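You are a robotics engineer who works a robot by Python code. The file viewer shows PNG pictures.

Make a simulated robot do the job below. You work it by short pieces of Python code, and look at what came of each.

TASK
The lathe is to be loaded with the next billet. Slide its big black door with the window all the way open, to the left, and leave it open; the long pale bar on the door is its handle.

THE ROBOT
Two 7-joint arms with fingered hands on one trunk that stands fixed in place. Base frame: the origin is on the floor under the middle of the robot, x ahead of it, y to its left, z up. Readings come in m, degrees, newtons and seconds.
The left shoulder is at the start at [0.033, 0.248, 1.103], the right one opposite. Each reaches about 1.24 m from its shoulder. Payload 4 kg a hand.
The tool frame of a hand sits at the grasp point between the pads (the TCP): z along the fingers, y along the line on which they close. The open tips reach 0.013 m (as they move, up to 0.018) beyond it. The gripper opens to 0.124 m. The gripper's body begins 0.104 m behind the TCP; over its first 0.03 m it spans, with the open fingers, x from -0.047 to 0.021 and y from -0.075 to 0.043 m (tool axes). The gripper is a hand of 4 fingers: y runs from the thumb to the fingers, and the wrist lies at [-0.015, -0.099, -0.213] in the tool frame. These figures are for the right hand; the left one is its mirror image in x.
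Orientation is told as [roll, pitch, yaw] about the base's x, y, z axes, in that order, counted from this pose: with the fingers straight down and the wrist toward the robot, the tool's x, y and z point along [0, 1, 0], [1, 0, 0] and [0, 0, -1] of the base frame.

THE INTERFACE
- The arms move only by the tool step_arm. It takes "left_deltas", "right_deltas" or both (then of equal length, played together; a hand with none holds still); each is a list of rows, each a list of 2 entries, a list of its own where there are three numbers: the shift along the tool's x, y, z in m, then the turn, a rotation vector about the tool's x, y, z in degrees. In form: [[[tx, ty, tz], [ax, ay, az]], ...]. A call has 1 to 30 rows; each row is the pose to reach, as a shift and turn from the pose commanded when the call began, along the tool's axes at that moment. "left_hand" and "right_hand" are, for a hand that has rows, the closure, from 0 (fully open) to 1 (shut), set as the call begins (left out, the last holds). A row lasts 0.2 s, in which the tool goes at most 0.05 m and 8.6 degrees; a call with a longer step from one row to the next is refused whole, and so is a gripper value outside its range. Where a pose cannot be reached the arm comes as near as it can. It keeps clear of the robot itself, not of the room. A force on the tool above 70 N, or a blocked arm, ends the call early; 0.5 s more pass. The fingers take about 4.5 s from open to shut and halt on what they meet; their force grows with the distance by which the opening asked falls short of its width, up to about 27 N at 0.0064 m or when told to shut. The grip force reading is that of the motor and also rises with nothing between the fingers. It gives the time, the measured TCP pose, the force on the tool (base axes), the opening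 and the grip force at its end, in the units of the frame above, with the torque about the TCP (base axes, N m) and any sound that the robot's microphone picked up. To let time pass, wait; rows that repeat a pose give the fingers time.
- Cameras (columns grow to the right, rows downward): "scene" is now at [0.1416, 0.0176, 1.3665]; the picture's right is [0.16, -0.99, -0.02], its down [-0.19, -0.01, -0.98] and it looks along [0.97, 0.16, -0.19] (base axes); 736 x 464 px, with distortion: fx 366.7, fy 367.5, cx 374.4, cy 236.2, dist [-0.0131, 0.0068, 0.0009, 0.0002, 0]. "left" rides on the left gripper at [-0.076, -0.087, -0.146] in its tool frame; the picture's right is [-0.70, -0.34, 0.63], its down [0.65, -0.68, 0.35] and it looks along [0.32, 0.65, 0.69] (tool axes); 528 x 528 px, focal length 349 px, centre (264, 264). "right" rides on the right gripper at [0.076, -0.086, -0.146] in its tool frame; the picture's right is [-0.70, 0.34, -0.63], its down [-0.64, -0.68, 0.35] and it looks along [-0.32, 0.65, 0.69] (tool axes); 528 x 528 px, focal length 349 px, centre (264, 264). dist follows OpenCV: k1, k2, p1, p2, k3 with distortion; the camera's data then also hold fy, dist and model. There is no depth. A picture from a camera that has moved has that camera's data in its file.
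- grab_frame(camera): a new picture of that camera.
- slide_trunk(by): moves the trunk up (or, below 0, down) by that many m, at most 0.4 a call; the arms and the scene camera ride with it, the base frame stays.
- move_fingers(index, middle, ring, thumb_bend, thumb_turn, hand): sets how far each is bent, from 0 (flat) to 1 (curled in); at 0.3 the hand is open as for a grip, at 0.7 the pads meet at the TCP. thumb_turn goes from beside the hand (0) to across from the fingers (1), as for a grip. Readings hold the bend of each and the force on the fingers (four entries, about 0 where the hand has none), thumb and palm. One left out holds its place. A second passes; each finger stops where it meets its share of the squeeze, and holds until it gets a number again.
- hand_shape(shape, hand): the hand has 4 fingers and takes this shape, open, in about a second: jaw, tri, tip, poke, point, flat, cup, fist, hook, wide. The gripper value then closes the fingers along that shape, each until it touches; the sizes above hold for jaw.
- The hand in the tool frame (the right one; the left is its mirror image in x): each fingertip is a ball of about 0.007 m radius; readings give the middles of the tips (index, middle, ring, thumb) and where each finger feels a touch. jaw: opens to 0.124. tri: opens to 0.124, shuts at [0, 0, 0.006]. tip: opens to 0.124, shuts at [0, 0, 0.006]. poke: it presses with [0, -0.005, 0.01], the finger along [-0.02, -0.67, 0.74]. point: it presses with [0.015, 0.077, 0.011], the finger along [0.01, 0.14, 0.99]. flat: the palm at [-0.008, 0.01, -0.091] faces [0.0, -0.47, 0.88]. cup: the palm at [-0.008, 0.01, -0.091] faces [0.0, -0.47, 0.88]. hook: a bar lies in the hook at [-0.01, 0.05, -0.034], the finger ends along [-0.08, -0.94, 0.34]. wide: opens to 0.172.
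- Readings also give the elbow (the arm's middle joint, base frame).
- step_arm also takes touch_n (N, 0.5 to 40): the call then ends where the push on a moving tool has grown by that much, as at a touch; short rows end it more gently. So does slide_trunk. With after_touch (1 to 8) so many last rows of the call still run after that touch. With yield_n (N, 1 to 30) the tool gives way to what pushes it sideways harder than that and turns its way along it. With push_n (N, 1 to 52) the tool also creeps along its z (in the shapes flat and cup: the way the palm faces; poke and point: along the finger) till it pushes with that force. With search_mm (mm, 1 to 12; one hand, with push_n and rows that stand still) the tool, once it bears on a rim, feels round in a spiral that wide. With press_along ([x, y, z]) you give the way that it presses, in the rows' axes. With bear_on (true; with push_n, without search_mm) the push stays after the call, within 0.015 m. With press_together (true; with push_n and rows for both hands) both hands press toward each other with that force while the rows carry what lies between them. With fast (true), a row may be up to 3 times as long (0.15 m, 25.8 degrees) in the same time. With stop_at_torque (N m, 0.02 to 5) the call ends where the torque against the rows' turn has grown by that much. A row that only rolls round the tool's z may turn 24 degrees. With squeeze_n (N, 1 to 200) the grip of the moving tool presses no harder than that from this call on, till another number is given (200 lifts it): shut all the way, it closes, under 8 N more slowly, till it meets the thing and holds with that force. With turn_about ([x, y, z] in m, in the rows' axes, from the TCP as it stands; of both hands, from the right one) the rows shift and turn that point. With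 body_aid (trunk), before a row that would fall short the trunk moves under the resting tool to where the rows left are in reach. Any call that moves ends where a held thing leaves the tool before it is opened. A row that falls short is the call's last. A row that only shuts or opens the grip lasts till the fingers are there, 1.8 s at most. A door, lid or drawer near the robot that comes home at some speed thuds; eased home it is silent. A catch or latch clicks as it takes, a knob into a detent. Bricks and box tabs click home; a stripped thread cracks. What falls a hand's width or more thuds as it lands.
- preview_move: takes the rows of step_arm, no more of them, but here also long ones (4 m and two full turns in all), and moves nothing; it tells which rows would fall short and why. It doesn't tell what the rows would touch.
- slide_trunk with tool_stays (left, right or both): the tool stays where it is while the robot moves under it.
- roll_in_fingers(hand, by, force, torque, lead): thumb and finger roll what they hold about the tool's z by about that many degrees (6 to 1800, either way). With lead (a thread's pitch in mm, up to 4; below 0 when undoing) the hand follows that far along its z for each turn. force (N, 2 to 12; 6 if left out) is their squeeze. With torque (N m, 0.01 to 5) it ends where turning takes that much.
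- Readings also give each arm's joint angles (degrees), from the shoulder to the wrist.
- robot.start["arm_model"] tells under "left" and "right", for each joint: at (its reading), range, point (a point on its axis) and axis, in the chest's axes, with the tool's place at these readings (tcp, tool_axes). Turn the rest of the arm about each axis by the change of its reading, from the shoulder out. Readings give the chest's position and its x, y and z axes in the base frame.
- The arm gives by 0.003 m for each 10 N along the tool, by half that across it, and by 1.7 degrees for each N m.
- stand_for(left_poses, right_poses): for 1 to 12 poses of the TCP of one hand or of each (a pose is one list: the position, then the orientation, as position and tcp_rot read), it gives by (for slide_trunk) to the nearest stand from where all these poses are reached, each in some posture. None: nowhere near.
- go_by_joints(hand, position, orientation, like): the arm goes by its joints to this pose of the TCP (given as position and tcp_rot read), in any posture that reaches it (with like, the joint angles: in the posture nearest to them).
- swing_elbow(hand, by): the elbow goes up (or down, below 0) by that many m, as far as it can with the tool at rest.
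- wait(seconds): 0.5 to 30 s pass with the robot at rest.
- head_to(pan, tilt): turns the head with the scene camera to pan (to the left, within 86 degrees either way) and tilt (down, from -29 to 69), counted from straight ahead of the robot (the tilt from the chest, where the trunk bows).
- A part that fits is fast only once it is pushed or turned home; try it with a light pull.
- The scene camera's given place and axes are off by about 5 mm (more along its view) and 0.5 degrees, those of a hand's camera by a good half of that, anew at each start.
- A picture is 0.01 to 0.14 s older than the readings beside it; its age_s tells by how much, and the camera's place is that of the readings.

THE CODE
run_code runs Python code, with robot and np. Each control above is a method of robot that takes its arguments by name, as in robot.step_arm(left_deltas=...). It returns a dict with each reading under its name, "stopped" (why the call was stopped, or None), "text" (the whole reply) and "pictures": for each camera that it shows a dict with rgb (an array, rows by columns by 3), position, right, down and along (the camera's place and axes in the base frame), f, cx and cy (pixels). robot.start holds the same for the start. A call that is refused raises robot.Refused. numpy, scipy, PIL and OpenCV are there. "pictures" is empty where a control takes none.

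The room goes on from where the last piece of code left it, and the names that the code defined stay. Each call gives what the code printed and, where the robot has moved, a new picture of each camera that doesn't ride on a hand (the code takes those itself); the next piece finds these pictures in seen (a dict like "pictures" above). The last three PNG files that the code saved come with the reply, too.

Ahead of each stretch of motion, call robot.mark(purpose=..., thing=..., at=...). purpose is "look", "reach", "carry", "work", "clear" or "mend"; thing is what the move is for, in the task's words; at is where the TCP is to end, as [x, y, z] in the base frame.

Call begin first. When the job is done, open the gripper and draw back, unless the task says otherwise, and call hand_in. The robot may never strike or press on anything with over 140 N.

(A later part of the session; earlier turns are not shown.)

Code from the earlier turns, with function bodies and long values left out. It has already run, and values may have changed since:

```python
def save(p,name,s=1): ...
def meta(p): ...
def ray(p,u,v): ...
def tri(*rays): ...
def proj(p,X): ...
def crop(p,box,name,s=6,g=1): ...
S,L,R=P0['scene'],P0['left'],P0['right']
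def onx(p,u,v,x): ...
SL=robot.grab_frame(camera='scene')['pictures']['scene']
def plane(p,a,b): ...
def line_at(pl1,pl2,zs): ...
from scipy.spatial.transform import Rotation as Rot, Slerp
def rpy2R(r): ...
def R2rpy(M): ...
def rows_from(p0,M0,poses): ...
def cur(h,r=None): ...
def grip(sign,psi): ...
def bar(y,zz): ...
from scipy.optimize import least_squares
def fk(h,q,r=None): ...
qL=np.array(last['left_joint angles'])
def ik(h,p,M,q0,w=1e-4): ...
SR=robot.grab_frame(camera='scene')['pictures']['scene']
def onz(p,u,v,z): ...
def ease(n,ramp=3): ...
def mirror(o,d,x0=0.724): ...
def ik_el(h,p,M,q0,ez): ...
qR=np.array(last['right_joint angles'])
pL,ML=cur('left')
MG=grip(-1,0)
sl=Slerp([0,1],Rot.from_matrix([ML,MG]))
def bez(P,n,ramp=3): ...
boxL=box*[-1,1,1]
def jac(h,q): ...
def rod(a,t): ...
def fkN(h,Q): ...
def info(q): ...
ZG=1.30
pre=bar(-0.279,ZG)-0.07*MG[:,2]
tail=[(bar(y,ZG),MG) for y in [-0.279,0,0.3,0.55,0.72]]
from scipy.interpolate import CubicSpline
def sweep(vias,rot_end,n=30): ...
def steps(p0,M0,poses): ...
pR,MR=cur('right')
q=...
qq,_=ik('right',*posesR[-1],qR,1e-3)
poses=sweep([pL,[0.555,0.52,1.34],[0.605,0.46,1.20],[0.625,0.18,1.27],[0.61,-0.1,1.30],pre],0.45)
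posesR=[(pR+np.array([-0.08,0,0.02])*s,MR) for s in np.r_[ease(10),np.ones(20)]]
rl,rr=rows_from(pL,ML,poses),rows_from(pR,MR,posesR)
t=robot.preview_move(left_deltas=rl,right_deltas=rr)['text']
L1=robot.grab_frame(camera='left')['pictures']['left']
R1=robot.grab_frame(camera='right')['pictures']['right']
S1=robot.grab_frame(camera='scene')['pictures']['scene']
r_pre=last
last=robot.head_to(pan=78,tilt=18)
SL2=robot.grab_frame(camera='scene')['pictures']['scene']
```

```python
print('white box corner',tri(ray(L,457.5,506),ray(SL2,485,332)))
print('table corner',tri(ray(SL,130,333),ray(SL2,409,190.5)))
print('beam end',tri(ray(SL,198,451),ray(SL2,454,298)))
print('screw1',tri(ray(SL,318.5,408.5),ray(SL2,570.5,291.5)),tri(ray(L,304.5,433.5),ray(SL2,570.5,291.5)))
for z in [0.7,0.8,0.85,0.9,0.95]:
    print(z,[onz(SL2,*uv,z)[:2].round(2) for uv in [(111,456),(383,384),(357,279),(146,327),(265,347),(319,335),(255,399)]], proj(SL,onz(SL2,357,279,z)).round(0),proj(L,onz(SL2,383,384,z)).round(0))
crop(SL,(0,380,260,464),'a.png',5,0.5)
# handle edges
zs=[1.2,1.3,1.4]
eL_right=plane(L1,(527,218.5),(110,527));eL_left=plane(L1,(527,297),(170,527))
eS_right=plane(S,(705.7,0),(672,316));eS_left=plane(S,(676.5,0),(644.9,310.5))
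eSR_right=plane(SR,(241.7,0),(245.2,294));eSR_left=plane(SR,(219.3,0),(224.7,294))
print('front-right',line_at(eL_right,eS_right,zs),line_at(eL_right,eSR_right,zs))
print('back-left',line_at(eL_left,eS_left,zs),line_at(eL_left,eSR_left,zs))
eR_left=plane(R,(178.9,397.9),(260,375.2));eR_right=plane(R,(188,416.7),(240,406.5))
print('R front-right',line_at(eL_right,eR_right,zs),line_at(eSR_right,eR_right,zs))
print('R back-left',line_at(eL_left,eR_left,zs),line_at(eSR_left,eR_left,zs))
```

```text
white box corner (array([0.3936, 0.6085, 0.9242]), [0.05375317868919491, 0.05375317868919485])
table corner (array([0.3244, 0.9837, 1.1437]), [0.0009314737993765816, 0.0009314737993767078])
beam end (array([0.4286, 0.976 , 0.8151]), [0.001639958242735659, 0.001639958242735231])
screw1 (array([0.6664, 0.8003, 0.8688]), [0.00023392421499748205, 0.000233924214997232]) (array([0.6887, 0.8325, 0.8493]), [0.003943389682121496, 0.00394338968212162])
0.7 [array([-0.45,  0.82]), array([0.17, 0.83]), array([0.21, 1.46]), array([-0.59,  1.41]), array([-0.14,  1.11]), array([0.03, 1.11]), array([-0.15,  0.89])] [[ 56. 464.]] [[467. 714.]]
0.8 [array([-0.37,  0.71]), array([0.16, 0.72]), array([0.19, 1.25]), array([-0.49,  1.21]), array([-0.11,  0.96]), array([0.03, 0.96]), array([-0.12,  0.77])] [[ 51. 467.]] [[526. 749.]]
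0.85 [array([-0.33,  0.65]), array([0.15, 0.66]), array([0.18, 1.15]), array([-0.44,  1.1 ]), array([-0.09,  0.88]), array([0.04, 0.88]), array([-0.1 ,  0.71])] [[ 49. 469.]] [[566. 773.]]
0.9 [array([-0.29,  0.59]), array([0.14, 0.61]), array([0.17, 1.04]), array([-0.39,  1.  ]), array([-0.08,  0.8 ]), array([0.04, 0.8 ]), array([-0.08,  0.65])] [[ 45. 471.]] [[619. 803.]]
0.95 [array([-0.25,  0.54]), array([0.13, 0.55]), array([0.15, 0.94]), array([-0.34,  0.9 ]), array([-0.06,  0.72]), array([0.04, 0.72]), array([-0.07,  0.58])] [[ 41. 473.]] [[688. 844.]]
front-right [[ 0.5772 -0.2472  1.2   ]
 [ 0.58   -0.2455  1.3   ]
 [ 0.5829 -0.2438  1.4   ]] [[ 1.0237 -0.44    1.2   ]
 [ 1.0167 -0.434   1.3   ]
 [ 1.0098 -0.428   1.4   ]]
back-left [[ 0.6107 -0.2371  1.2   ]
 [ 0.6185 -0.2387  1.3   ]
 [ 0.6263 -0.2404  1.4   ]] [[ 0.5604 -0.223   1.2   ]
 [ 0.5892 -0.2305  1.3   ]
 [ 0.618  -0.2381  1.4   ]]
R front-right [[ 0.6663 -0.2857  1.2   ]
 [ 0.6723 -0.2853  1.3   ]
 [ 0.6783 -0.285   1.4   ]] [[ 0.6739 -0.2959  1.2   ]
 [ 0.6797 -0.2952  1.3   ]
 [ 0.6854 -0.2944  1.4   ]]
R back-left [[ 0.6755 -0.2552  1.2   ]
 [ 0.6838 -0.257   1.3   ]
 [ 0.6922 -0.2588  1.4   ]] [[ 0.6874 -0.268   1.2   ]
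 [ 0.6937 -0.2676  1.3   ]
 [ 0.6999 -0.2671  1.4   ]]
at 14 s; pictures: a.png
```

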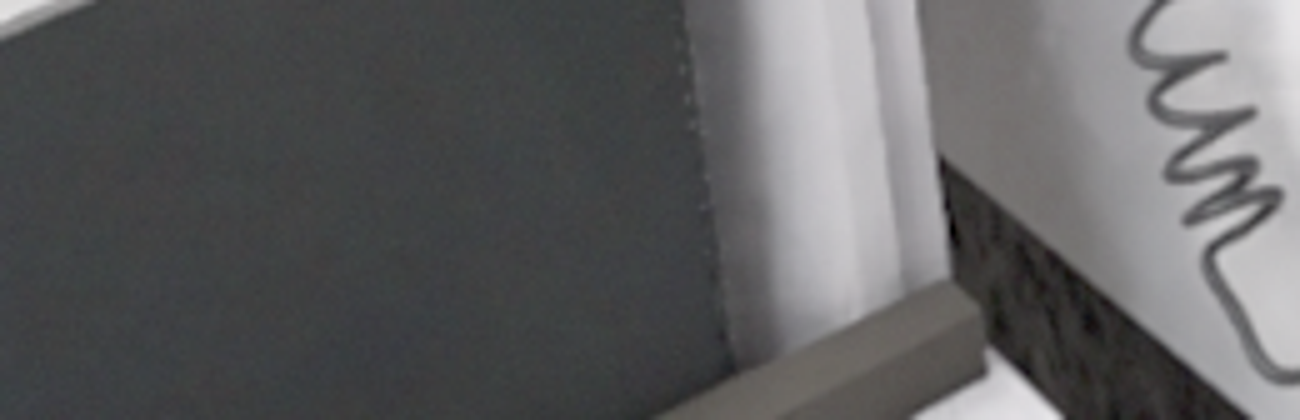

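```python
V={'S':(S,0),'SL':(SL,0),'SR':(SR,0),'S1':(S1,0),'SL2':(SL2,0),'L':(L,1),'L1':(L1,1),'R':(R,2),'R1':(R1,2)}
pts={'WL':{'S':(151.3,325.2),'L':(340.7,342.2),'SL':(402.3,345.2),'SL2':(709.5,245)},
'WR':{'S':(552.8,352.3),'R':(118.8,343.7),'SR':(148.8,356.3),'R1':(142.3,307.3)},
'a1':{'S':(37.7,423.5),'L':(304.5,433.5),'SL':(318.5,408.5),'SL2':(570.5,291.5)},
'a2':{'S':(112.7,433.2),'L':(361.5,395.7),'SL':(368,433.5),'SL2':(629.5,329.7)},
'a3':{'S':(194.7,443.7),'L':(427.3,351.5)},'a4':{'S':(284,455.2),'L':(504,300.2)},
's1':{'SR':(371.3,326.3),'R':(280,477.7)},'s2':{'SR':(373.6,260.5),'R':(339,478.5),'R1':(338.5,432.5)},
's3':{'SR':(376,191),'R':(420.5,479),'R1':(410.7,425.7),'L1':(321,79.7)},'s4':{'SR':(378.3,118.7),'L1':(237,171.8)},
'FL':{'S':(650.5,315.1),'R':(174.9,408),'SR':(228.5,296.5)},'FR':{'S':(672,316),'R':(187,416.7),'SR':(245,294.5)}}
def tips(h,r):
    p,M=cur(h,r);return np.array(r[h+'_fingertips'])@M.T+p
tR0,tL0,tL1,tR1=tips('right',robot.start),tips('left',robot.start),tips('left',r_pre),tips('right',r_pre)
known=[('S',tR0[0],(565,57.5)),('S',tR0[1],(579,58)),('S',tR0[2],(593.7,53)),('SR',tR0[0],(116,45)),('SR',tR0[1],(133,49)),('SR',tR0[2],(148.5,48)),
('R',tR0[0],(266.5,252)),('R',tR0[1],(284,269)),('R',tR0[2],(305,281)),('L',tL0[0],(258,250.5)),('L',tL0[1],(239.5,268)),('L',tL0[2],(217.5,282)),
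('L1',tL1[0],(272,280)),('L1',tL1[1],(252.5,298.5)),('L1',tL1[2],(227.5,311.5)),('R1',tL1[3],(213,365.5))]
lines={'fr':[('L1',(527,218.5)),('L1',(110,527)),('S',(705.7,0)),('S',(672,316)),('SR',(241.7,0)),('SR',(245.2,294)),('R',(188,416.7)),('R',(240,406.5)),('R1',(225,361.5)),('R1',(298,335))],
'bl':[('L1',(527,297)),('L1',(170,527)),('S',(676.5,0)),('S',(644.9,310.5)),('SR',(219.3,0)),('SR',(224.7,294)),('R',(178.9,397.9)),('R',(260,375.2)),('R1',(198,351.5)),('R1',(527,214))]}
names=list(pts)
X0=np.array([tri(*[ray(V[k][0],*uv) for k,uv in pts[n].items()])[0] for n in names])
def corr(p,c):
    B=np.stack([p['right'],p['down'],p['along']],1);B2=B@Rot.from_rotvec(c[3:]).as_matrix()
    q=dict(p);q.update(position=p['position']+B@c[:3],right=B2[:,0],down=B2[:,1],along=B2[:,2]);return q
sig=np.r_[[.005,.005,.008],[.009]*3,[.003]*3,[.005]*3,[.003]*3,[.005]*3]
def F(x):
    C=x[:18].reshape(3,6);X=x[24:].reshape(-1,3);W={k:corr(p,C[i]) for k,(p,i) in V.items()}
    r=[x[:18]/sig]
    for n,Xn in zip(names,X):
        for k,uv in pts[n].items(): r.append((proj(W[k],Xn)[0]-uv)/0.7)
    for k,Xn,uv in known: r.append((proj(W[k],Xn)[0]-uv)/1.5)
    for j,n in enumerate(['fr','bl']):
        a=np.array([x[18+2*j],x[19+2*j],1.3]);d=np.array([x[22],x[23],1])
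        for k,uv in lines[n]:
            o,dd=ray(W[k],*uv);nn=np.cross(a-o,d);r.append([350*dd@nn/np.linalg.norm(nn)/1.0])
    return np.concatenate(r)
s=least_squares(F,np.r_[np.zeros(18),.672,-.29,.688,-.265,.062,0,X0.ravel()],loss='soft_l1',x_scale=0.01)
CC=s.x[:18].reshape(3,6);print(CC,s.x[18:24],np.sqrt(np.mean(s.fun**2)));print(dict(zip(names,s.x[24:].reshape(-1,3))))
q=np.array(last['left_joint angles'])
for y in np.arange(-0.279,0.73,0.05):
    q,er=ik('left',bar(y,ZG),MG,q,1e-3);print(round(y,2),q.round(0),fk('left',q)[2][3].round(2))
```

```text
[[ 0.      0.0027  0.009  -0.0115 -0.0086 -0.003 ]
 [ 0.0006 -0.0029  0.0126 -0.0091 -0.0079 -0.0068]
 [ 0.0037 -0.0019 -0.0007  0.0011 -0.0089 -0.0132]] [ 0.6816 -0.2942  0.6943 -0.2668  0.079  -0.0021] 11.393861470274373
{'WL': array([0.7311, 0.5709, 1.052 ]), 'WR': array([ 0.7274, -0.1663,  1.0552]), 'a1': array([0.6969, 0.8556, 0.8226]), 'a2': array([0.6986, 0.6705, 0.8218]), 'a3': array([0.7012, 0.4853, 0.8197]), 'a4': array([0.7037, 0.2987, 0.8181]), 's1': array([ 0.7115, -0.6103,  1.004 ]), 's2': array([ 0.7239, -0.6104,  1.1582]), 's3': array([ 0.8876, -0.8942,  1.1282]), 's4': array([ 0.741 , -0.6269,  1.3256]), 'FL': array([ 0.6673, -0.266 ,  1.1524]), 'FR': array([ 0.6665, -0.2908,  1.1521])}
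-0.28 [ 91.   1. -59. 109.  18. -75. -31.] [0.55 0.22 1.08]
-0.23 [ 90.   6. -57. 113.  21. -75. -32.] [0.55 0.27 1.07]
-0.18 [ 89.  11. -55. 117.  23. -75. -33.] [0.55 0.31 1.06]
-0.13 [ 88.  16. -52. 121.  27. -75. -34.] [0.54 0.36 1.05]
-0.08 [ 87.  21. -50. 124.  30. -73. -36.] [0.53 0.4  1.05]
-0.03 [ 85.  27. -47. 127.  34. -71. -37.] [0.51 0.45 1.04]
0.02 [ 84.  32. -44. 129.  38. -69. -39.] [0.48 0.5  1.03]
0.07 [ 82.  38. -41. 130.  43. -66. -42.] [0.45 0.54 1.03]
0.12 [ 80.  44. -37. 131.  48. -62. -44.] [0.42 0.59 1.02]
0.17 [ 77.  50. -34. 131.  54. -58. -48.] [0.37 0.63 1.02]
0.22 [ 74.  56. -31. 130.  60. -53. -52.] [0.33 0.67 1.02]
0.27 [ 71.  62. -28. 129.  68. -48. -57.] [0.28 0.7  1.03]
0.32 [ 67.  68. -24. 127.  76. -44. -64.] [0.23 0.72 1.04]
0.37 [ 62.  74. -21. 124.  85. -39. -72.] [0.18 0.74 1.05]
0.42 [ 56.  80. -16. 121.  97. -35. -83.] [0.13 0.75 1.07]
0.47 [ 43.  85.  -5. 117. 110. -33. -96.] [0.1  0.76 1.09]
0.52 [  32.   78.   11.  113.  111.  -42. -101.] [0.11 0.75 1.03]
0.57 [  30.   75.   17.  108.  113.  -48. -106.] [0.12 0.75 1.01]
0.62 [  29.   73.   20.  103.  116.  -54. -111.] [0.12 0.74 0.99]
0.67 [  30.   72.   21.   97.  118.  -58. -116.] [0.12 0.74 0.99]
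0.72 [  32.   73.   21.   91.  120.  -62. -121.] [0.13 0.74 0.99]
at 14 s; pictures: none, as the robot has not moved
```

```python
pts['s2']['L1']=(321,79.7);pts['s3']['L1']=(237,171.8);pts.pop('s4')
names=list(pts)
X0=np.array([tri(*[ray(V[k][0],*uv) for k,uv in pts[n].items()])[0] for n in names])
s=least_squares(F,np.r_[np.zeros(18),.672,-.29,.688,-.265,.062,0,X0.ravel()],loss='soft_l1',x_scale=0.01)
CC=s.x[:18].reshape(3,6);print(CC,s.x[18:24],np.sqrt(np.mean(s.fun**2)));print(dict(zip(names,s.x[24:].reshape(-1,3))))
print(np.sqrt(np.diag(np.linalg.inv(s.jac.T@s.jac)))[18:24])
q1=np.array(last['left_joint angles']);p1,M1=cur('left')
for zg,ez in [(1.3,1.2),(1.3,1.28),(1.38,1.09),(1.38,1.2)]:
    q=q1.copy()
    for z in np.linspace(1.09,ez,4): q=ik_el('left',p1,M1,q,z)
    print(zg,ez)
    for i,y in enumerate(np.arange(-0.279,0.73,0.05)):
        q,er=ik('left',bar(y,zg),MG,q,1e-3)
        if i%2==0: print(round(y,2),q.round(0),fk('left',q)[2][3].round(2))
```

```text
[[-0.0009  0.0032  0.0084 -0.0096 -0.0074 -0.0031]
 [-0.0008 -0.0024  0.0079 -0.0048  0.0008  0.0001]
 [ 0.0023 -0.0035 -0.0038 -0.005  -0.0033 -0.0027]] [ 0.676  -0.291   0.688  -0.2633  0.0743 -0.0042] 0.5698663396524908
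{'WL': array([0.7264, 0.5664, 1.0555]), 'WR': array([ 0.7266, -0.166 ,  1.0562]), 'a1': array([0.6937, 0.8493, 0.8277]), 'a2': array([0.6935, 0.6643, 0.8281]), 'a3': array([0.6942, 0.4791, 0.8279]), 'a4': array([0.6941, 0.294 , 0.8285]), 's1': array([ 0.7035, -0.6042,  1.0103]), 's2': array([ 0.7157, -0.606 ,  1.1629]), 's3': array([ 0.7277, -0.6071,  1.3163]), 'FL': array([ 0.6647, -0.2647,  1.1539]), 'FR': array([ 0.6637, -0.2894,  1.1537])}
[0.0026 0.0018 0.003  0.0019 0.0153 0.0083]
1.3 1.2
-0.28 [104.   7. -70. 109.  23. -70. -17.] [0.55 0.27 1.18]
-0.18 [102.  18. -68. 117.  27. -69. -18.] [0.54 0.37 1.17]
-0.08 [101.  29. -65. 124.  32. -65. -21.] [0.5  0.47 1.16]
0.02 [ 99.  42. -62. 129.  39. -58. -25.] [0.44 0.56 1.14]
0.12 [ 98.  55. -60. 131.  47. -50. -31.] [0.36 0.65 1.13]
0.22 [ 97.  67. -59. 130.  59. -39. -41.] [0.27 0.71 1.13]
0.32 [ 96.  78. -60. 127.  77. -31. -59.] [0.17 0.75 1.12]
0.42 [ 94.  86. -59. 121. 103. -27. -86.] [0.1  0.76 1.12]
0.52 [  93.   92.  -60.  113.  128.  -30. -112.] [0.05 0.76 1.12]
0.62 [  94.   94.  -62.  103.  143.  -38. -129.] [0.03 0.76 1.12]
0.72 [  95.   94.  -63.   91.  151.  -48. -139.] [0.03 0.76 1.12]
1.3 1.28
-0.28 [113.   9. -79. 109.  26. -65.  -6.] [0.53 0.29 1.26]
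-0.18 [112.  21. -78. 117.  29. -64.  -8.] [0.51 0.39 1.25]
-0.08 [112.  33. -77. 124.  32. -59. -11.] [0.47 0.49 1.24]
0.02 [112.  45. -76. 129.  37. -52. -15.] [0.41 0.59 1.22]
0.12 [112.  58. -76. 131.  44. -43. -22.] [0.33 0.66 1.2 ]
0.22 [113.  69. -78. 130.  56. -33. -34.] [0.24 0.72 1.18]
0.32 [114.  79. -80. 127.  77. -27. -57.] [0.16 0.75 1.15]
0.42 [113.  87. -79. 121. 105. -26. -87.] [0.1  0.76 1.13]
0.52 [ 112.   91.  -79.  113.  127.  -30. -112.] [0.06 0.76 1.12]
0.62 [ 113.   94.  -80.  103.  141.  -39. -128.] [0.04 0.76 1.11]
0.72 [ 114.   93.  -81.   91.  148.  -48. -138.] [0.04 0.76 1.11]
1.38 1.09
-0.28 [ 97.  -1. -54. 103.  24. -76. -34.] [0.55 0.21 1.13]
-0.18 [ 95.   8. -50. 112.  29. -77. -37.] [0.55 0.29 1.11]
-0.08 [ 92.  18. -45. 118.  36. -76. -40.] [0.54 0.38 1.09]
0.02 [ 89.  28. -39. 123.  44. -74. -44.] [0.51 0.46 1.07]
0.12 [ 85.  37. -32. 125.  53. -70. -50.] [0.46 0.54 1.05]
0.22 [ 80.  47. -24. 124.  64. -65. -57.] [0.4  0.61 1.03]
0.32 [ 73.  55. -16. 121.  76. -61. -68.] [0.33 0.66 1.02]
0.42 [ 65.  61.  -6. 115.  88. -60. -80.] [0.27 0.7  1.  ]
0.52 [ 59.  63.   3. 108.  97. -63. -92.] [0.24 0.71 0.99]
0.62 [  57.   64.    9.   98.  103.  -69. -103.] [0.23 0.71 0.99]
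0.72 [  59.   65.   11.   86.  107.  -75. -113.] [0.23 0.72 1.01]
1.38 1.2
-0.28 [109.   6. -66. 103.  30. -69. -21.] [0.54 0.26 1.23]
-0.18 [107.  16. -64. 112.  34. -69. -23.] [0.53 0.36 1.21]
-0.08 [105.  27. -60. 118.  40. -66. -26.] [0.5  0.45 1.2 ]
0.02 [103.  38. -57. 123.  47. -61. -31.] [0.46 0.54 1.18]
0.12 [101.  50. -54. 125.  56. -55. -38.] [0.39 0.62 1.16]
0.22 [ 98.  61. -51. 124.  68. -47. -48.] [0.31 0.69 1.14]
0.32 [ 95.  71. -48. 121.  83. -41. -63.] [0.23 0.73 1.13]
0.42 [ 91.  79. -45. 115. 101. -38. -82.] [0.16 0.75 1.12]
0.52 [  87.   85.  -43.  108.  119.  -40. -102.] [0.11 0.76 1.12]
0.62 [  85.   88.  -43.   98.  133.  -45. -117.] [0.08 0.76 1.12]
0.72 [  85.   88.  -42.   86.  139.  -54. -128.] [0.09 0.76 1.12]
at 14 s; pictures: none, as the robot has not moved
```

```python
def brief(r,h='left'):
    skip=('right_','chest','trunk','head','right joints','left joints','left_shape')
    print('\n'.join(l for l in r['text'].split('\n') if not l.startswith(skip)),'\nstopped:',r['stopped'],'\n')
G=np.array([0.687,-0.277,1.30])
robot.mark(purpose='reach',thing='the door handle (long pale bar)',at=G.tolist())
last=robot.swing_elbow(hand='left',by=0.12);brief(last)
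cmd=pre.copy()
pv=robot.preview_move(left_deltas=[[[0,0,0],[0,0,0]]]);print(pv['text'],tips('left',last))
p1,M1=cur('left')
last=robot.step_arm(left_deltas=rows_from(p1,MG,[(p1+(G-p1)*s,MG) for s in ease(7,2)]));brief(last)
L2=robot.grab_frame(camera='left')['pictures']['left'];R2=robot.grab_frame(camera='right')['pictures']['right']
save(L2,'a.png',2);crop(R2,(150,250,400,480),'b.png',4)
```

```text
time_s: 14.9
left_position: [0.6045, -0.2801, 1.3039]
left_tcp_rot: [86.1, 0.0, -89.9]
left_contact_force: [-0.1, -0.1, 0.7]
left_moment: [-0.01, -0.02, -0.01]
left_gripper_width: 0.0753
left_finger_force: 0.0
left_bend: [0.46, 0.46, 0.46, 0.46, 0.99]
left_finger forces: [0.0, 0.0, 0.0, 0.0, 0.0, 0.1]
left_fingertips: [[-0.0088, 0.0434, 0.0047], [0.0091, 0.044, 0.0047], [0.0245, 0.0452, 0.0004], [0.0007, -0.0463, 0.0056]]
left_joint angles: [106.7, 4.9, -70.0, 114.8, 24.6, -78.0, -13.0]
left_elbow: [0.5449, 0.2585, 1.2087] 
stopped: None 

every row is in reach
left fingertips at the last pose, as now bent (base frame): [[0.61, -0.325, 1.297], [0.611, -0.325, 1.314], [0.607, -0.326, 1.33], [0.611, -0.235, 1.305]] [[ 0.6087 -0.3235  1.2948]
 [ 0.6099 -0.3241  1.3127]
 [ 0.6066 -0.3253  1.3283]
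 [ 0.6101 -0.2338  1.3042]]
time_s: 16.8
left_position: [0.6883, -0.2788, 1.3007]
left_tcp_rot: [86.1, 0.1, -89.9]
left_contact_force: [0.7, -0.4, -0.3]
left_moment: [-0.01, 0.0, 0.0]
left_gripper_width: 0.0753
left_finger_force: 0.1
left_bend: [0.46, 0.46, 0.46, 0.46, 0.99]
left_finger forces: [0.1, 0.0, 0.1, 0.0, 0.0, 0.0]
left_fingertips: [[-0.0088, 0.0434, 0.0047], [0.0091, 0.044, 0.0047], [0.0245, 0.0452, 0.0004], [0.0007, -0.0463, 0.0056]]
left_joint angles: [104.8, 6.9, -71.0, 107.3, 24.2, -68.7, -16.6]
left_elbow: [0.5468, 0.2777, 1.1922] 
stopped: None
at 17 s; pictures: scene, a.png, b.png
```

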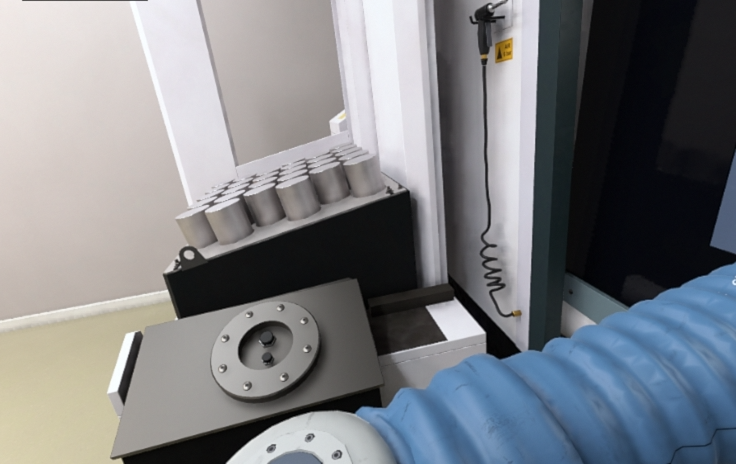

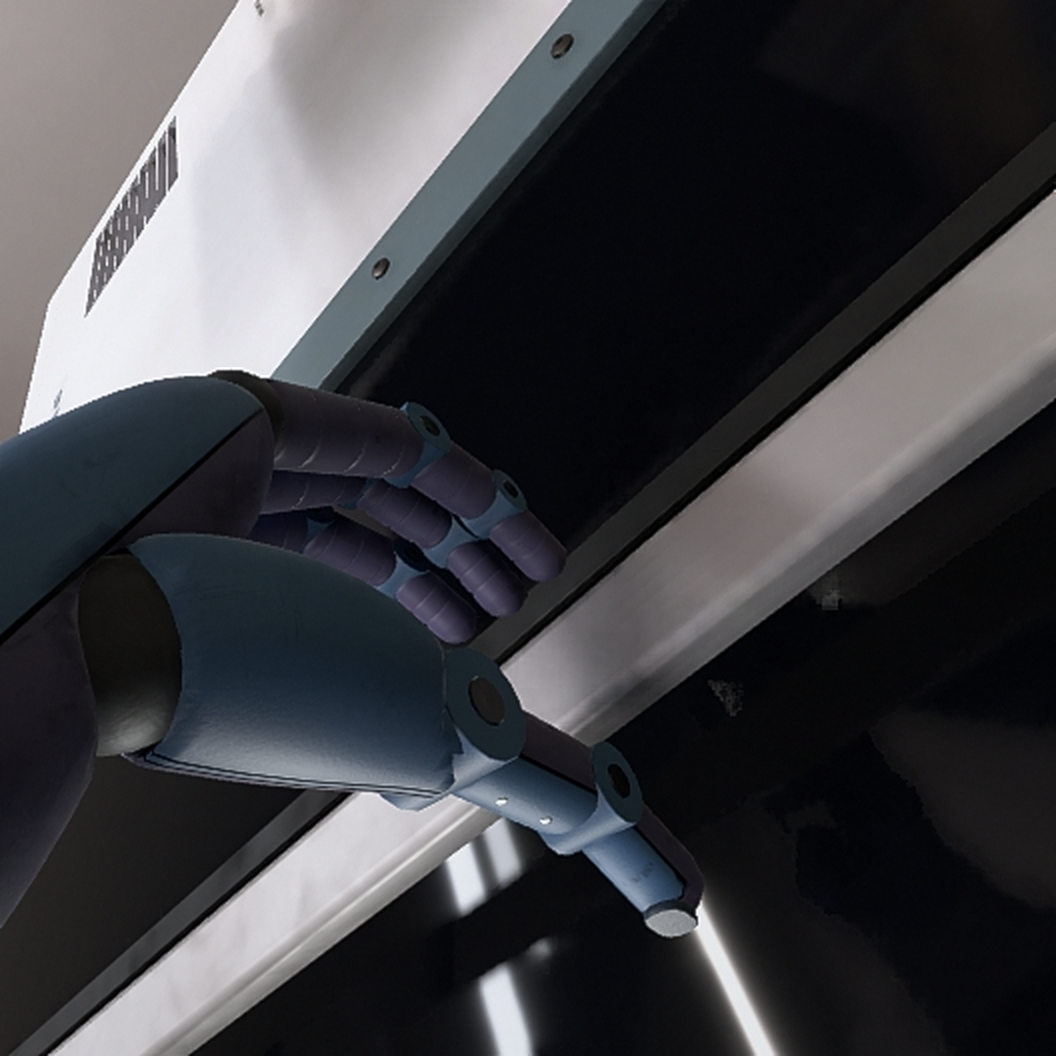

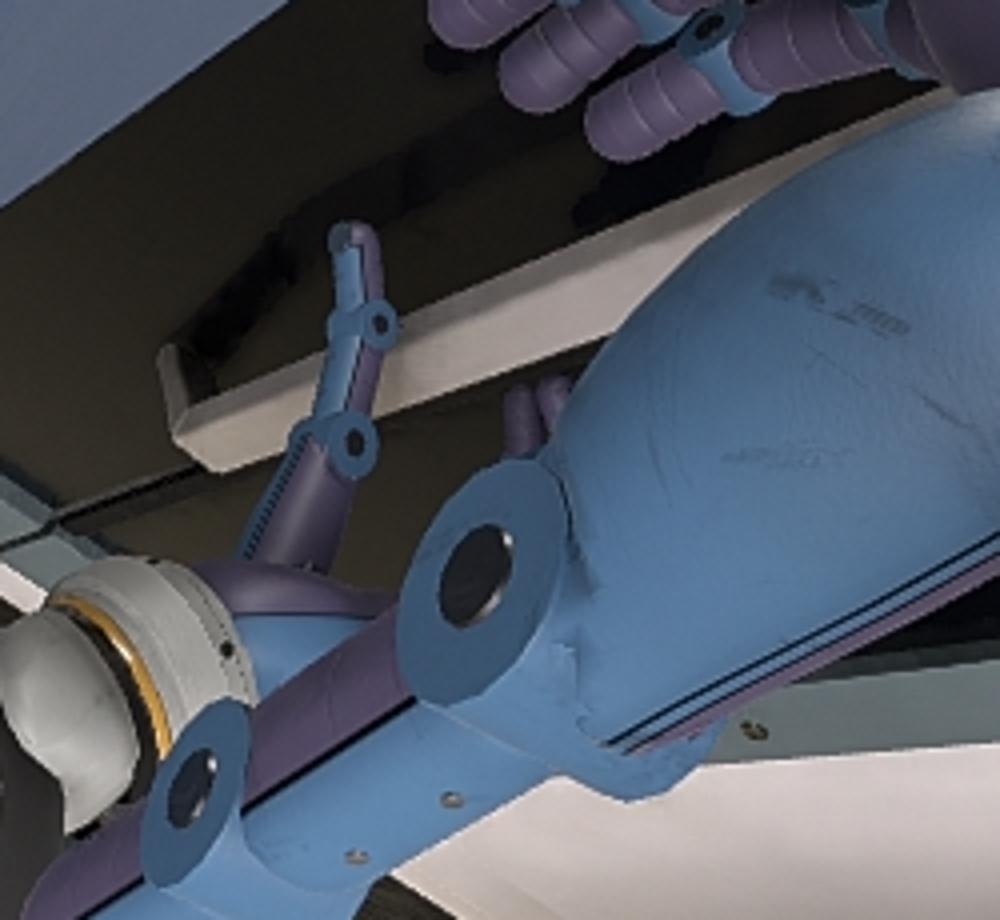

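```python
Z=[[0,0,0],[0,0,0]]
last=robot.step_arm(left_deltas=[Z],left_hand=1.0);brief(last)
robot.mark(purpose='look',thing='the door and its way to the left',at=list(last['left_position']))
last=robot.head_to(pan=20,tilt=3);brief(last)
r_grip=last
if 0.01<last['left_gripper_width']<0.035 and last['left_finger_force']>15:
    robot.mark(purpose='work',thing='slide the door open to the left by its handle',at=[0.688,0.6,1.30])
    last=robot.step_arm(left_deltas=[[[0,-0.005*(i+1),0],[0,0,0]] for i in range(8)],touch_n=40);brief(last)
L3=robot.grab_frame(camera='left')['pictures']['left'];save(L3,'a.png',2)
```

```text
time_s: 19.3
left_position: [0.6881, -0.2781, 1.3009]
left_tcp_rot: [86.2, 0.3, -90.6]
left_contact_force: [-1.7, 2.8, -0.1]
left_mean force: [-0.3, 0.23, 0.03]
left_moment: [0.13, 0.02, -0.32]
left_gripper_width: 0.0357
left_finger_force: 27.2
left_bend: [0.63, 0.63, 0.63, 0.54, 1.0]
left_finger forces: [13.9, 8.4, 4.8, 0.1, 26.9, 0.0]
left_fingertips: [[-0.0075, 0.0171, 0.0052], [0.009, 0.0175, 0.005], [0.0258, 0.0181, -0.0006], [-0.0002, -0.026, 0.0076]]
left_touch: [[-0.0067, 0.0122, 0.0049], [0.0092, 0.0131, 0.0054], [0.0254, 0.0137, 0.0008], [-0.0023, -0.013, -0.0128]]
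left_joint angles: [104.7, 7.1, -71.0, 107.5, 24.5, -68.2, -16.8]
left_elbow: [0.5464, 0.276, 1.1903] 
stopped: None 

time_s: 20.9
left_position: [0.6876, -0.2785, 1.3011]
left_tcp_rot: [86.2, 0.3, -90.6]
left_contact_force: [-2.3, 1.3, -0.7]
left_moment: [0.08, -0.05, -0.23]
left_gripper_width: 0.0344
left_finger_force: 27.1
left_bend: [0.64, 0.63, 0.64, 0.54, 1.0]
left_finger forces: [14.2, 8.2, 4.8, 0.0, 27.9, 0.1]
left_fingertips: [[-0.0075, 0.0171, 0.0049], [0.0081, 0.0171, 0.0057], [0.026, 0.0167, 0.0006], [0.0003, -0.0272, 0.0086]]
left_touch: [[-0.0081, 0.0118, 0.0049], [0.0089, 0.0136, 0.0049], [0.0259, 0.0129, 0.0006], [-0.0018, -0.0151, -0.0128]]
left_joint angles: [104.7, 7.1, -71.0, 107.5, 24.5, -68.3, -16.8]
left_elbow: [0.5464, 0.276, 1.1903] 
stopped: None 

time_s: 23.0
left_position: [0.6856, -0.2376, 1.3001]
left_tcp_rot: [86.3, 0.0, -90.9]
left_contact_force: [-5.4, -3.0, 1.2]
left_moment: [-0.01, 0.03, -0.3]
left_gripper_width: 0.0297
left_finger_force: 26.9
left_bend: [0.6, 0.59, 0.6, 0.58, 1.0]
left_finger forces: [16.7, 9.9, 3.1, 0.1, 29.4, 0.1]
left_fingertips: [[-0.0089, 0.0221, 0.006], [0.0092, 0.0219, 0.0063], [0.0248, 0.0229, 0.001], [0.0014, -0.0187, 0.0089]]
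left_touch: [[-0.0085, 0.0185, 0.0061], [0.0091, 0.0176, 0.007], [0.0259, 0.0179, 0.002], [-0.0025, -0.0088, -0.0109]]
left_joint angles: [103.8, 11.4, -69.8, 111.4, 25.7, -67.7, -17.6]
left_elbow: [0.5434, 0.3166, 1.1818] 
stopped: None
at 23 s; pictures: scene, a.png
```

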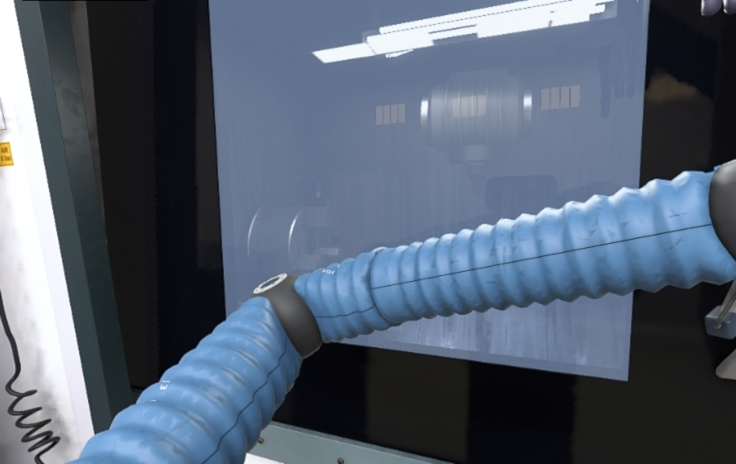

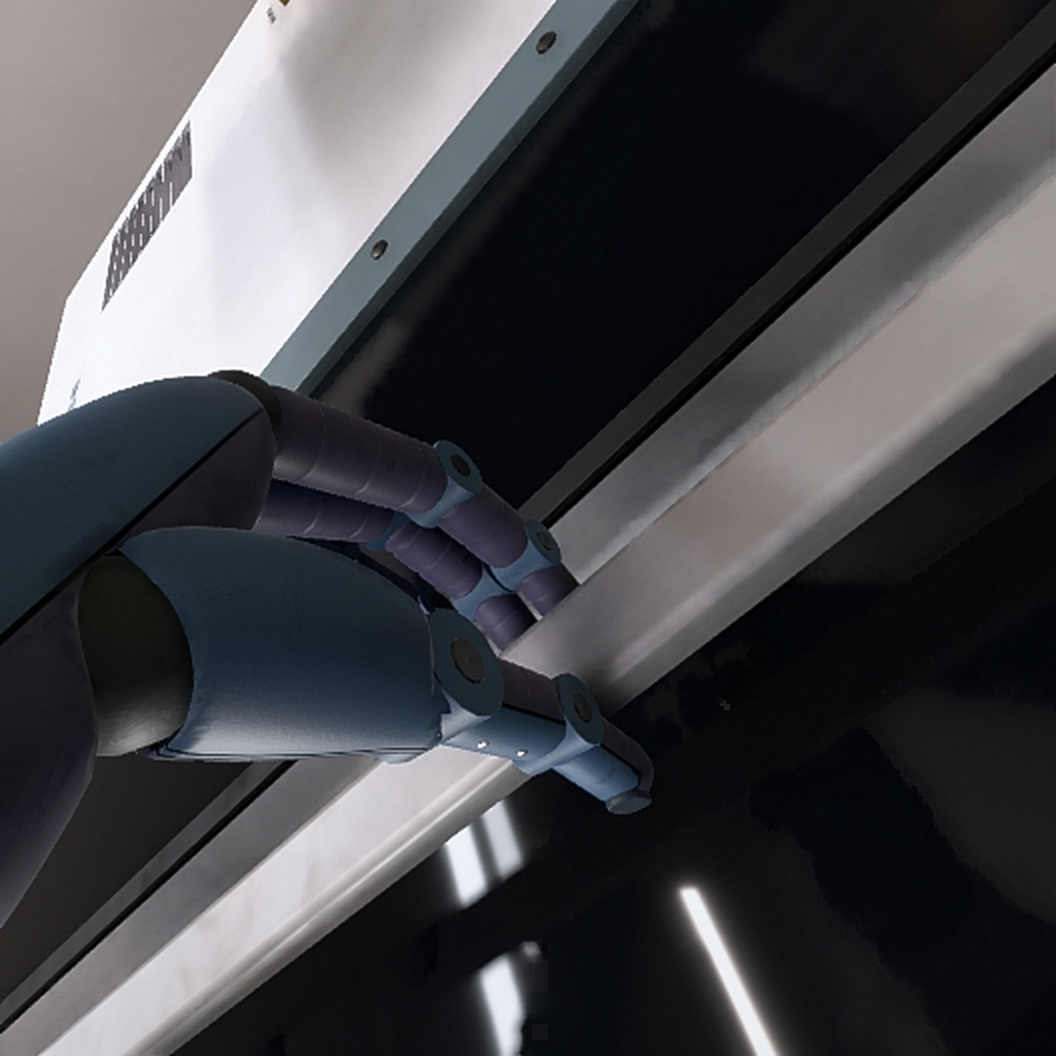

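```python
rows=[[[0,-0.52*s,0],[0,0,0]] for s in ease(30,4)]
t=robot.preview_move(left_deltas=rows)['text'];print(t,tips('left',last));assert t.startswith('every')
last=robot.step_arm(left_deltas=rows);brief(last)
L4=robot.grab_frame(camera='left')['pictures']['left'];save(L4,'a.png',2)
R4=robot.grab_frame(camera='right')['pictures']['right'];save(R4,'b.png',2)
```

```text
every row is in reach
left fingertips at the last pose, as now bent (base frame): [[0.694, 0.26, 1.293], [0.696, 0.26, 1.311], [0.691, 0.259, 1.328], [0.697, 0.301, 1.303]] [[ 0.6907 -0.2598  1.2908]
 [ 0.6921 -0.2596  1.3089]
 [ 0.6878 -0.2605  1.3248]
 [ 0.6949 -0.219   1.3009]]
time_s: 29.5
left_position: [0.6854, 0.278, 1.3012]
left_tcp_rot: [86.2, 0.2, -91.0]
left_contact_force: [-6.2, -11.5, -1.5]
left_moment: [0.06, 0.03, -0.4]
left_gripper_width: 0.0275
left_finger_force: 27.2
left_bend: [0.57, 0.57, 0.58, 0.6, 1.0]
left_finger forces: [19.0, 13.0, 3.0, 0.0, 23.5, 0.0]
left_fingertips: [[-0.009, 0.0244, 0.007], [0.0087, 0.025, 0.0075], [0.0264, 0.0259, 0.0003], [0.0002, -0.0148, 0.0093]]
left_touch: [[-0.0091, 0.0212, 0.0072], [0.0088, 0.0216, 0.0064], [0.0259, 0.0211, -0.0002], [-0.0019, -0.0054, -0.011]]
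left_joint angles: [98.1, 72.6, -60.7, 126.9, 70.8, -33.6, -52.3]
left_elbow: [0.22, 0.7329, 1.1302] 
stopped: None
at 30 s; pictures: scene, a.png, b.png
```

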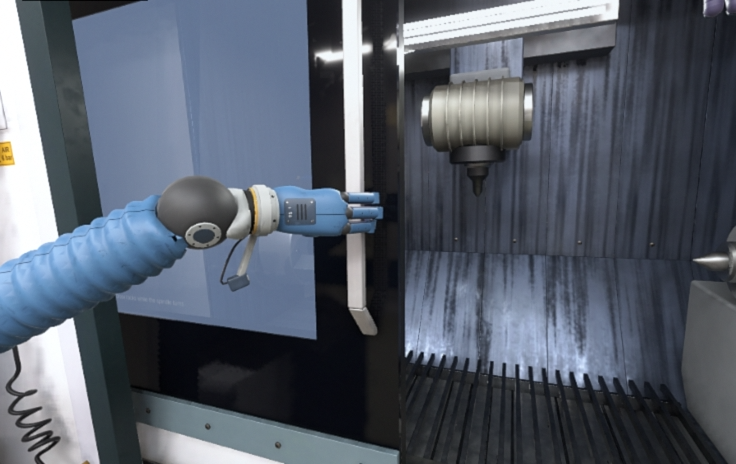

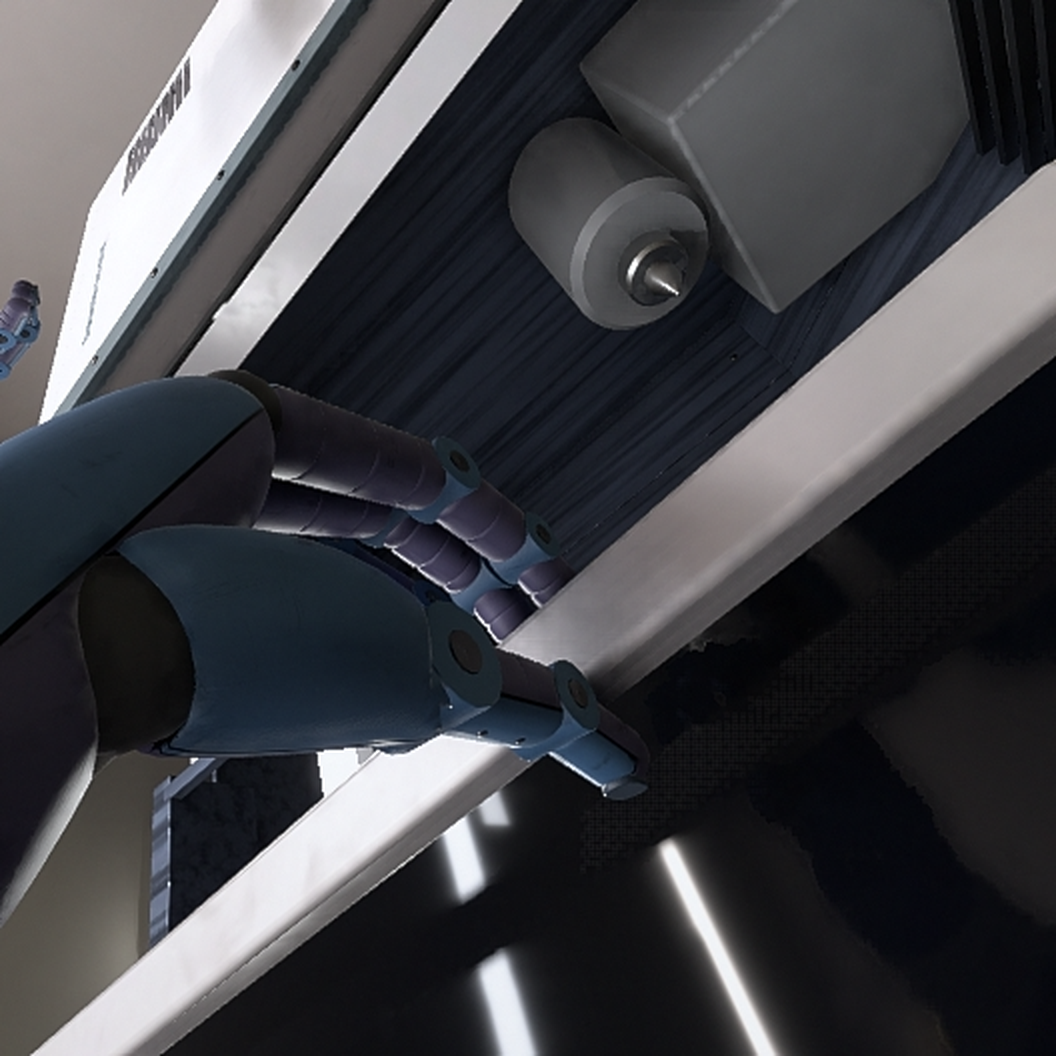

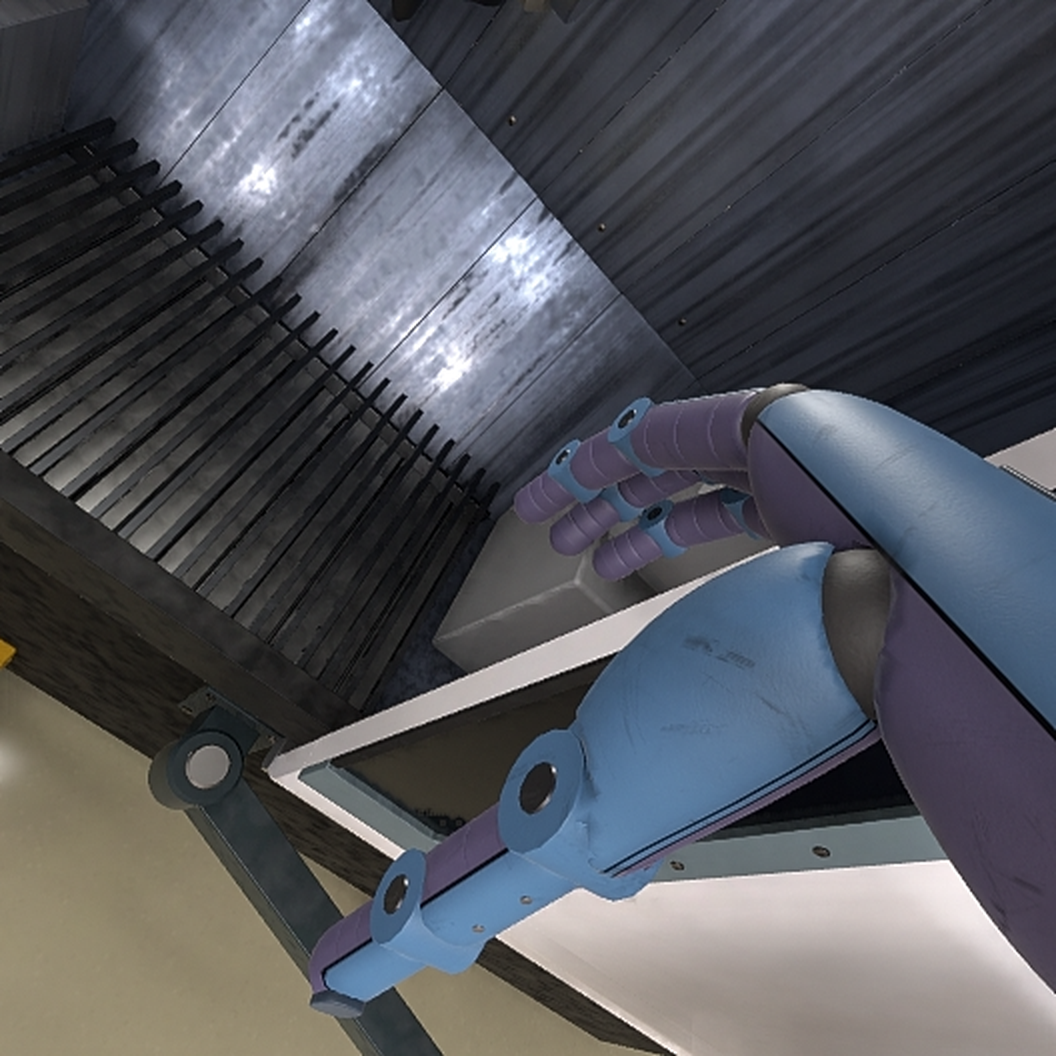

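```python
rows=[[[0,-0.36*(i+1)/30,0],[0,0,0]] for i in range(30)]
t=robot.preview_move(left_deltas=rows)['text'];print(t);assert t.startswith('every')
q=np.array(last['left_joint angles']);ez=[]
for y in np.arange(0.28,0.73,0.04):
    q,er=ik('left',np.array([0.687,y,1.30]),MG,q,1e-3);ez.append(fk('left',q)[2][3][2])
print(np.round(ez,3));assert min(ez)>1.08
last=robot.step_arm(left_deltas=rows,touch_n=20);brief(last)
L5=robot.grab_frame(camera='left')['pictures']['left'];save(L5,'a.png',2)
```

```text
every row is in reach
left fingertips at the last pose, as now bent (base frame): [[0.695, 0.617, 1.294], [0.696, 0.617, 1.311], [0.69, 0.616, 1.329], [0.697, 0.657, 1.302]]
[1.126 1.125 1.123 1.121 1.121 1.121 1.121 1.122 1.122 1.122 1.122 1.122]
time_s: 44.4
left_position: [0.6844, 0.6386, 1.3012]
left_tcp_rot: [86.0, 0.3, -91.1]
left_contact_force: [-5.8, -13.6, -1.9]
left_moment: [0.12, 0.0, -0.44]
left_gripper_width: 0.0274
left_finger_force: 27.1
left_bend: [0.57, 0.57, 0.58, 0.6, 1.0]
left_finger forces: [19.9, 13.1, 3.1, 0.0, 22.9, 0.0]
left_fingertips: [[-0.009, 0.0244, 0.007], [0.0083, 0.0258, 0.008], [0.0264, 0.0259, 0.0003], [0.0002, -0.0148, 0.0093]]
left_touch: [[-0.0092, 0.0226, 0.0065], [0.0086, 0.0214, 0.0064], [0.0261, 0.0211, 0.0], [-0.0017, -0.0048, -0.01]]
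left_joint angles: [87.6, 92.7, -55.0, 100.0, 144.2, -40.7, -130.7]
left_elbow: [0.0388, 0.7692, 1.1265] 
stopped: None
at 44 s; pictures: scene, a.png
```

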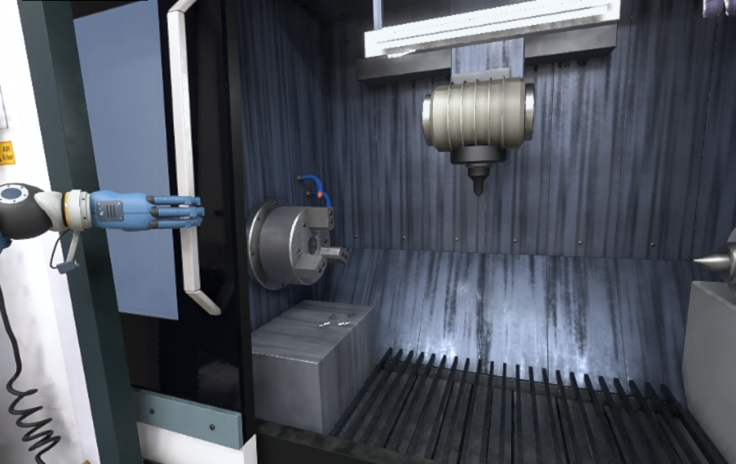

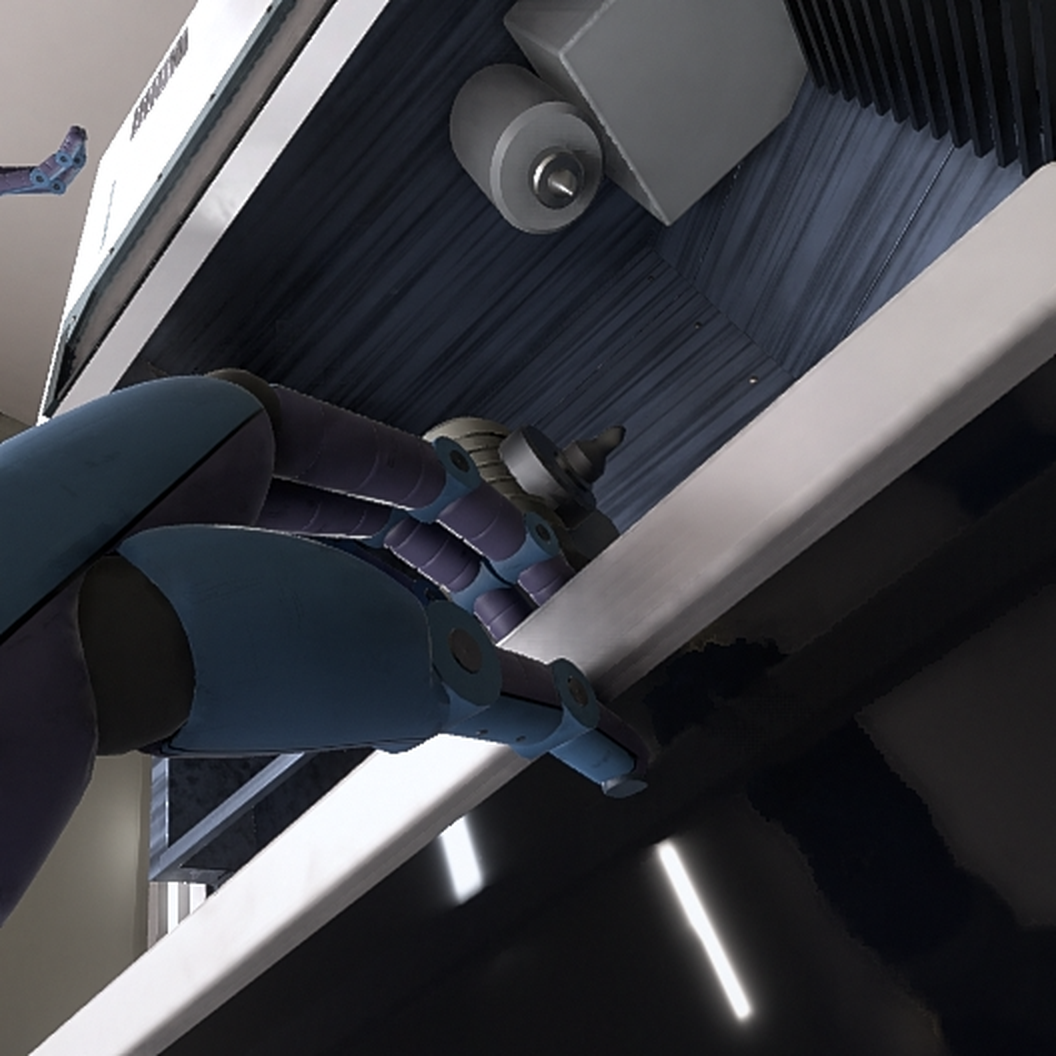

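```python
SLc,Lc=corr(SL,CC[0]),corr(L,CC[1])
print('post far',line_at(plane(SLc,(275.5,30),(314,430)),plane(Lc,(0,330+392/3),(520/3,330+370/3)),[1.3]))
pm=line_at(plane(SLc,(257.5,10),(299,460)),plane(Lc,(0,330+540/3),(740/3,330+452/3)),[1.3]);print('post mid',pm)
assert pm[0,1]>0.765
S5=robot.grab_frame(camera='scene')['pictures']['scene'];r5=last
rows=[[[0,-0.005*(i+1),0],[0,0,0]] for i in range(13)]
last=robot.step_arm(left_deltas=rows,touch_n=18);brief(last)
S6=robot.grab_frame(camera='scene')['pictures']['scene'];crop(S6,(0,130,300,464),'b.png',3,0.7)
L6=robot.grab_frame(camera='left')['pictures']['left'];save(L6,'a.png',2)
```

```text
post far [[0.642  0.8088 1.3   ]]
post mid [[0.5925 0.8053 1.3   ]]
time_s: 47.6
left_position: [0.6861, 0.7046, 1.3018]
left_tcp_rot: [86.1, 0.3, -91.2]
left_contact_force: [-7.9, -13.5, -3.5]
left_moment: [0.12, -0.01, -0.5]
left_gripper_width: 0.0274
left_finger_force: 26.9
left_bend: [0.57, 0.57, 0.58, 0.6, 1.0]
left_finger forces: [20.2, 13.4, 3.3, 0.0, 23.3, 0.1]
left_fingertips: [[-0.009, 0.0244, 0.007], [0.0083, 0.0258, 0.008], [0.0264, 0.0259, 0.0003], [0.0002, -0.0148, 0.0093]]
left_touch: [[-0.0089, 0.0215, 0.0077], [0.0093, 0.0207, 0.0068], [0.0264, 0.0206, 0.0005], [-0.0014, -0.0051, -0.0105]]
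left_joint angles: [87.2, 92.6, -54.7, 92.1, 148.8, -47.2, -137.2]
left_elbow: [0.0418, 0.7706, 1.1229] 
stopped: None
at 48 s; pictures: scene, b.png, a.png
```

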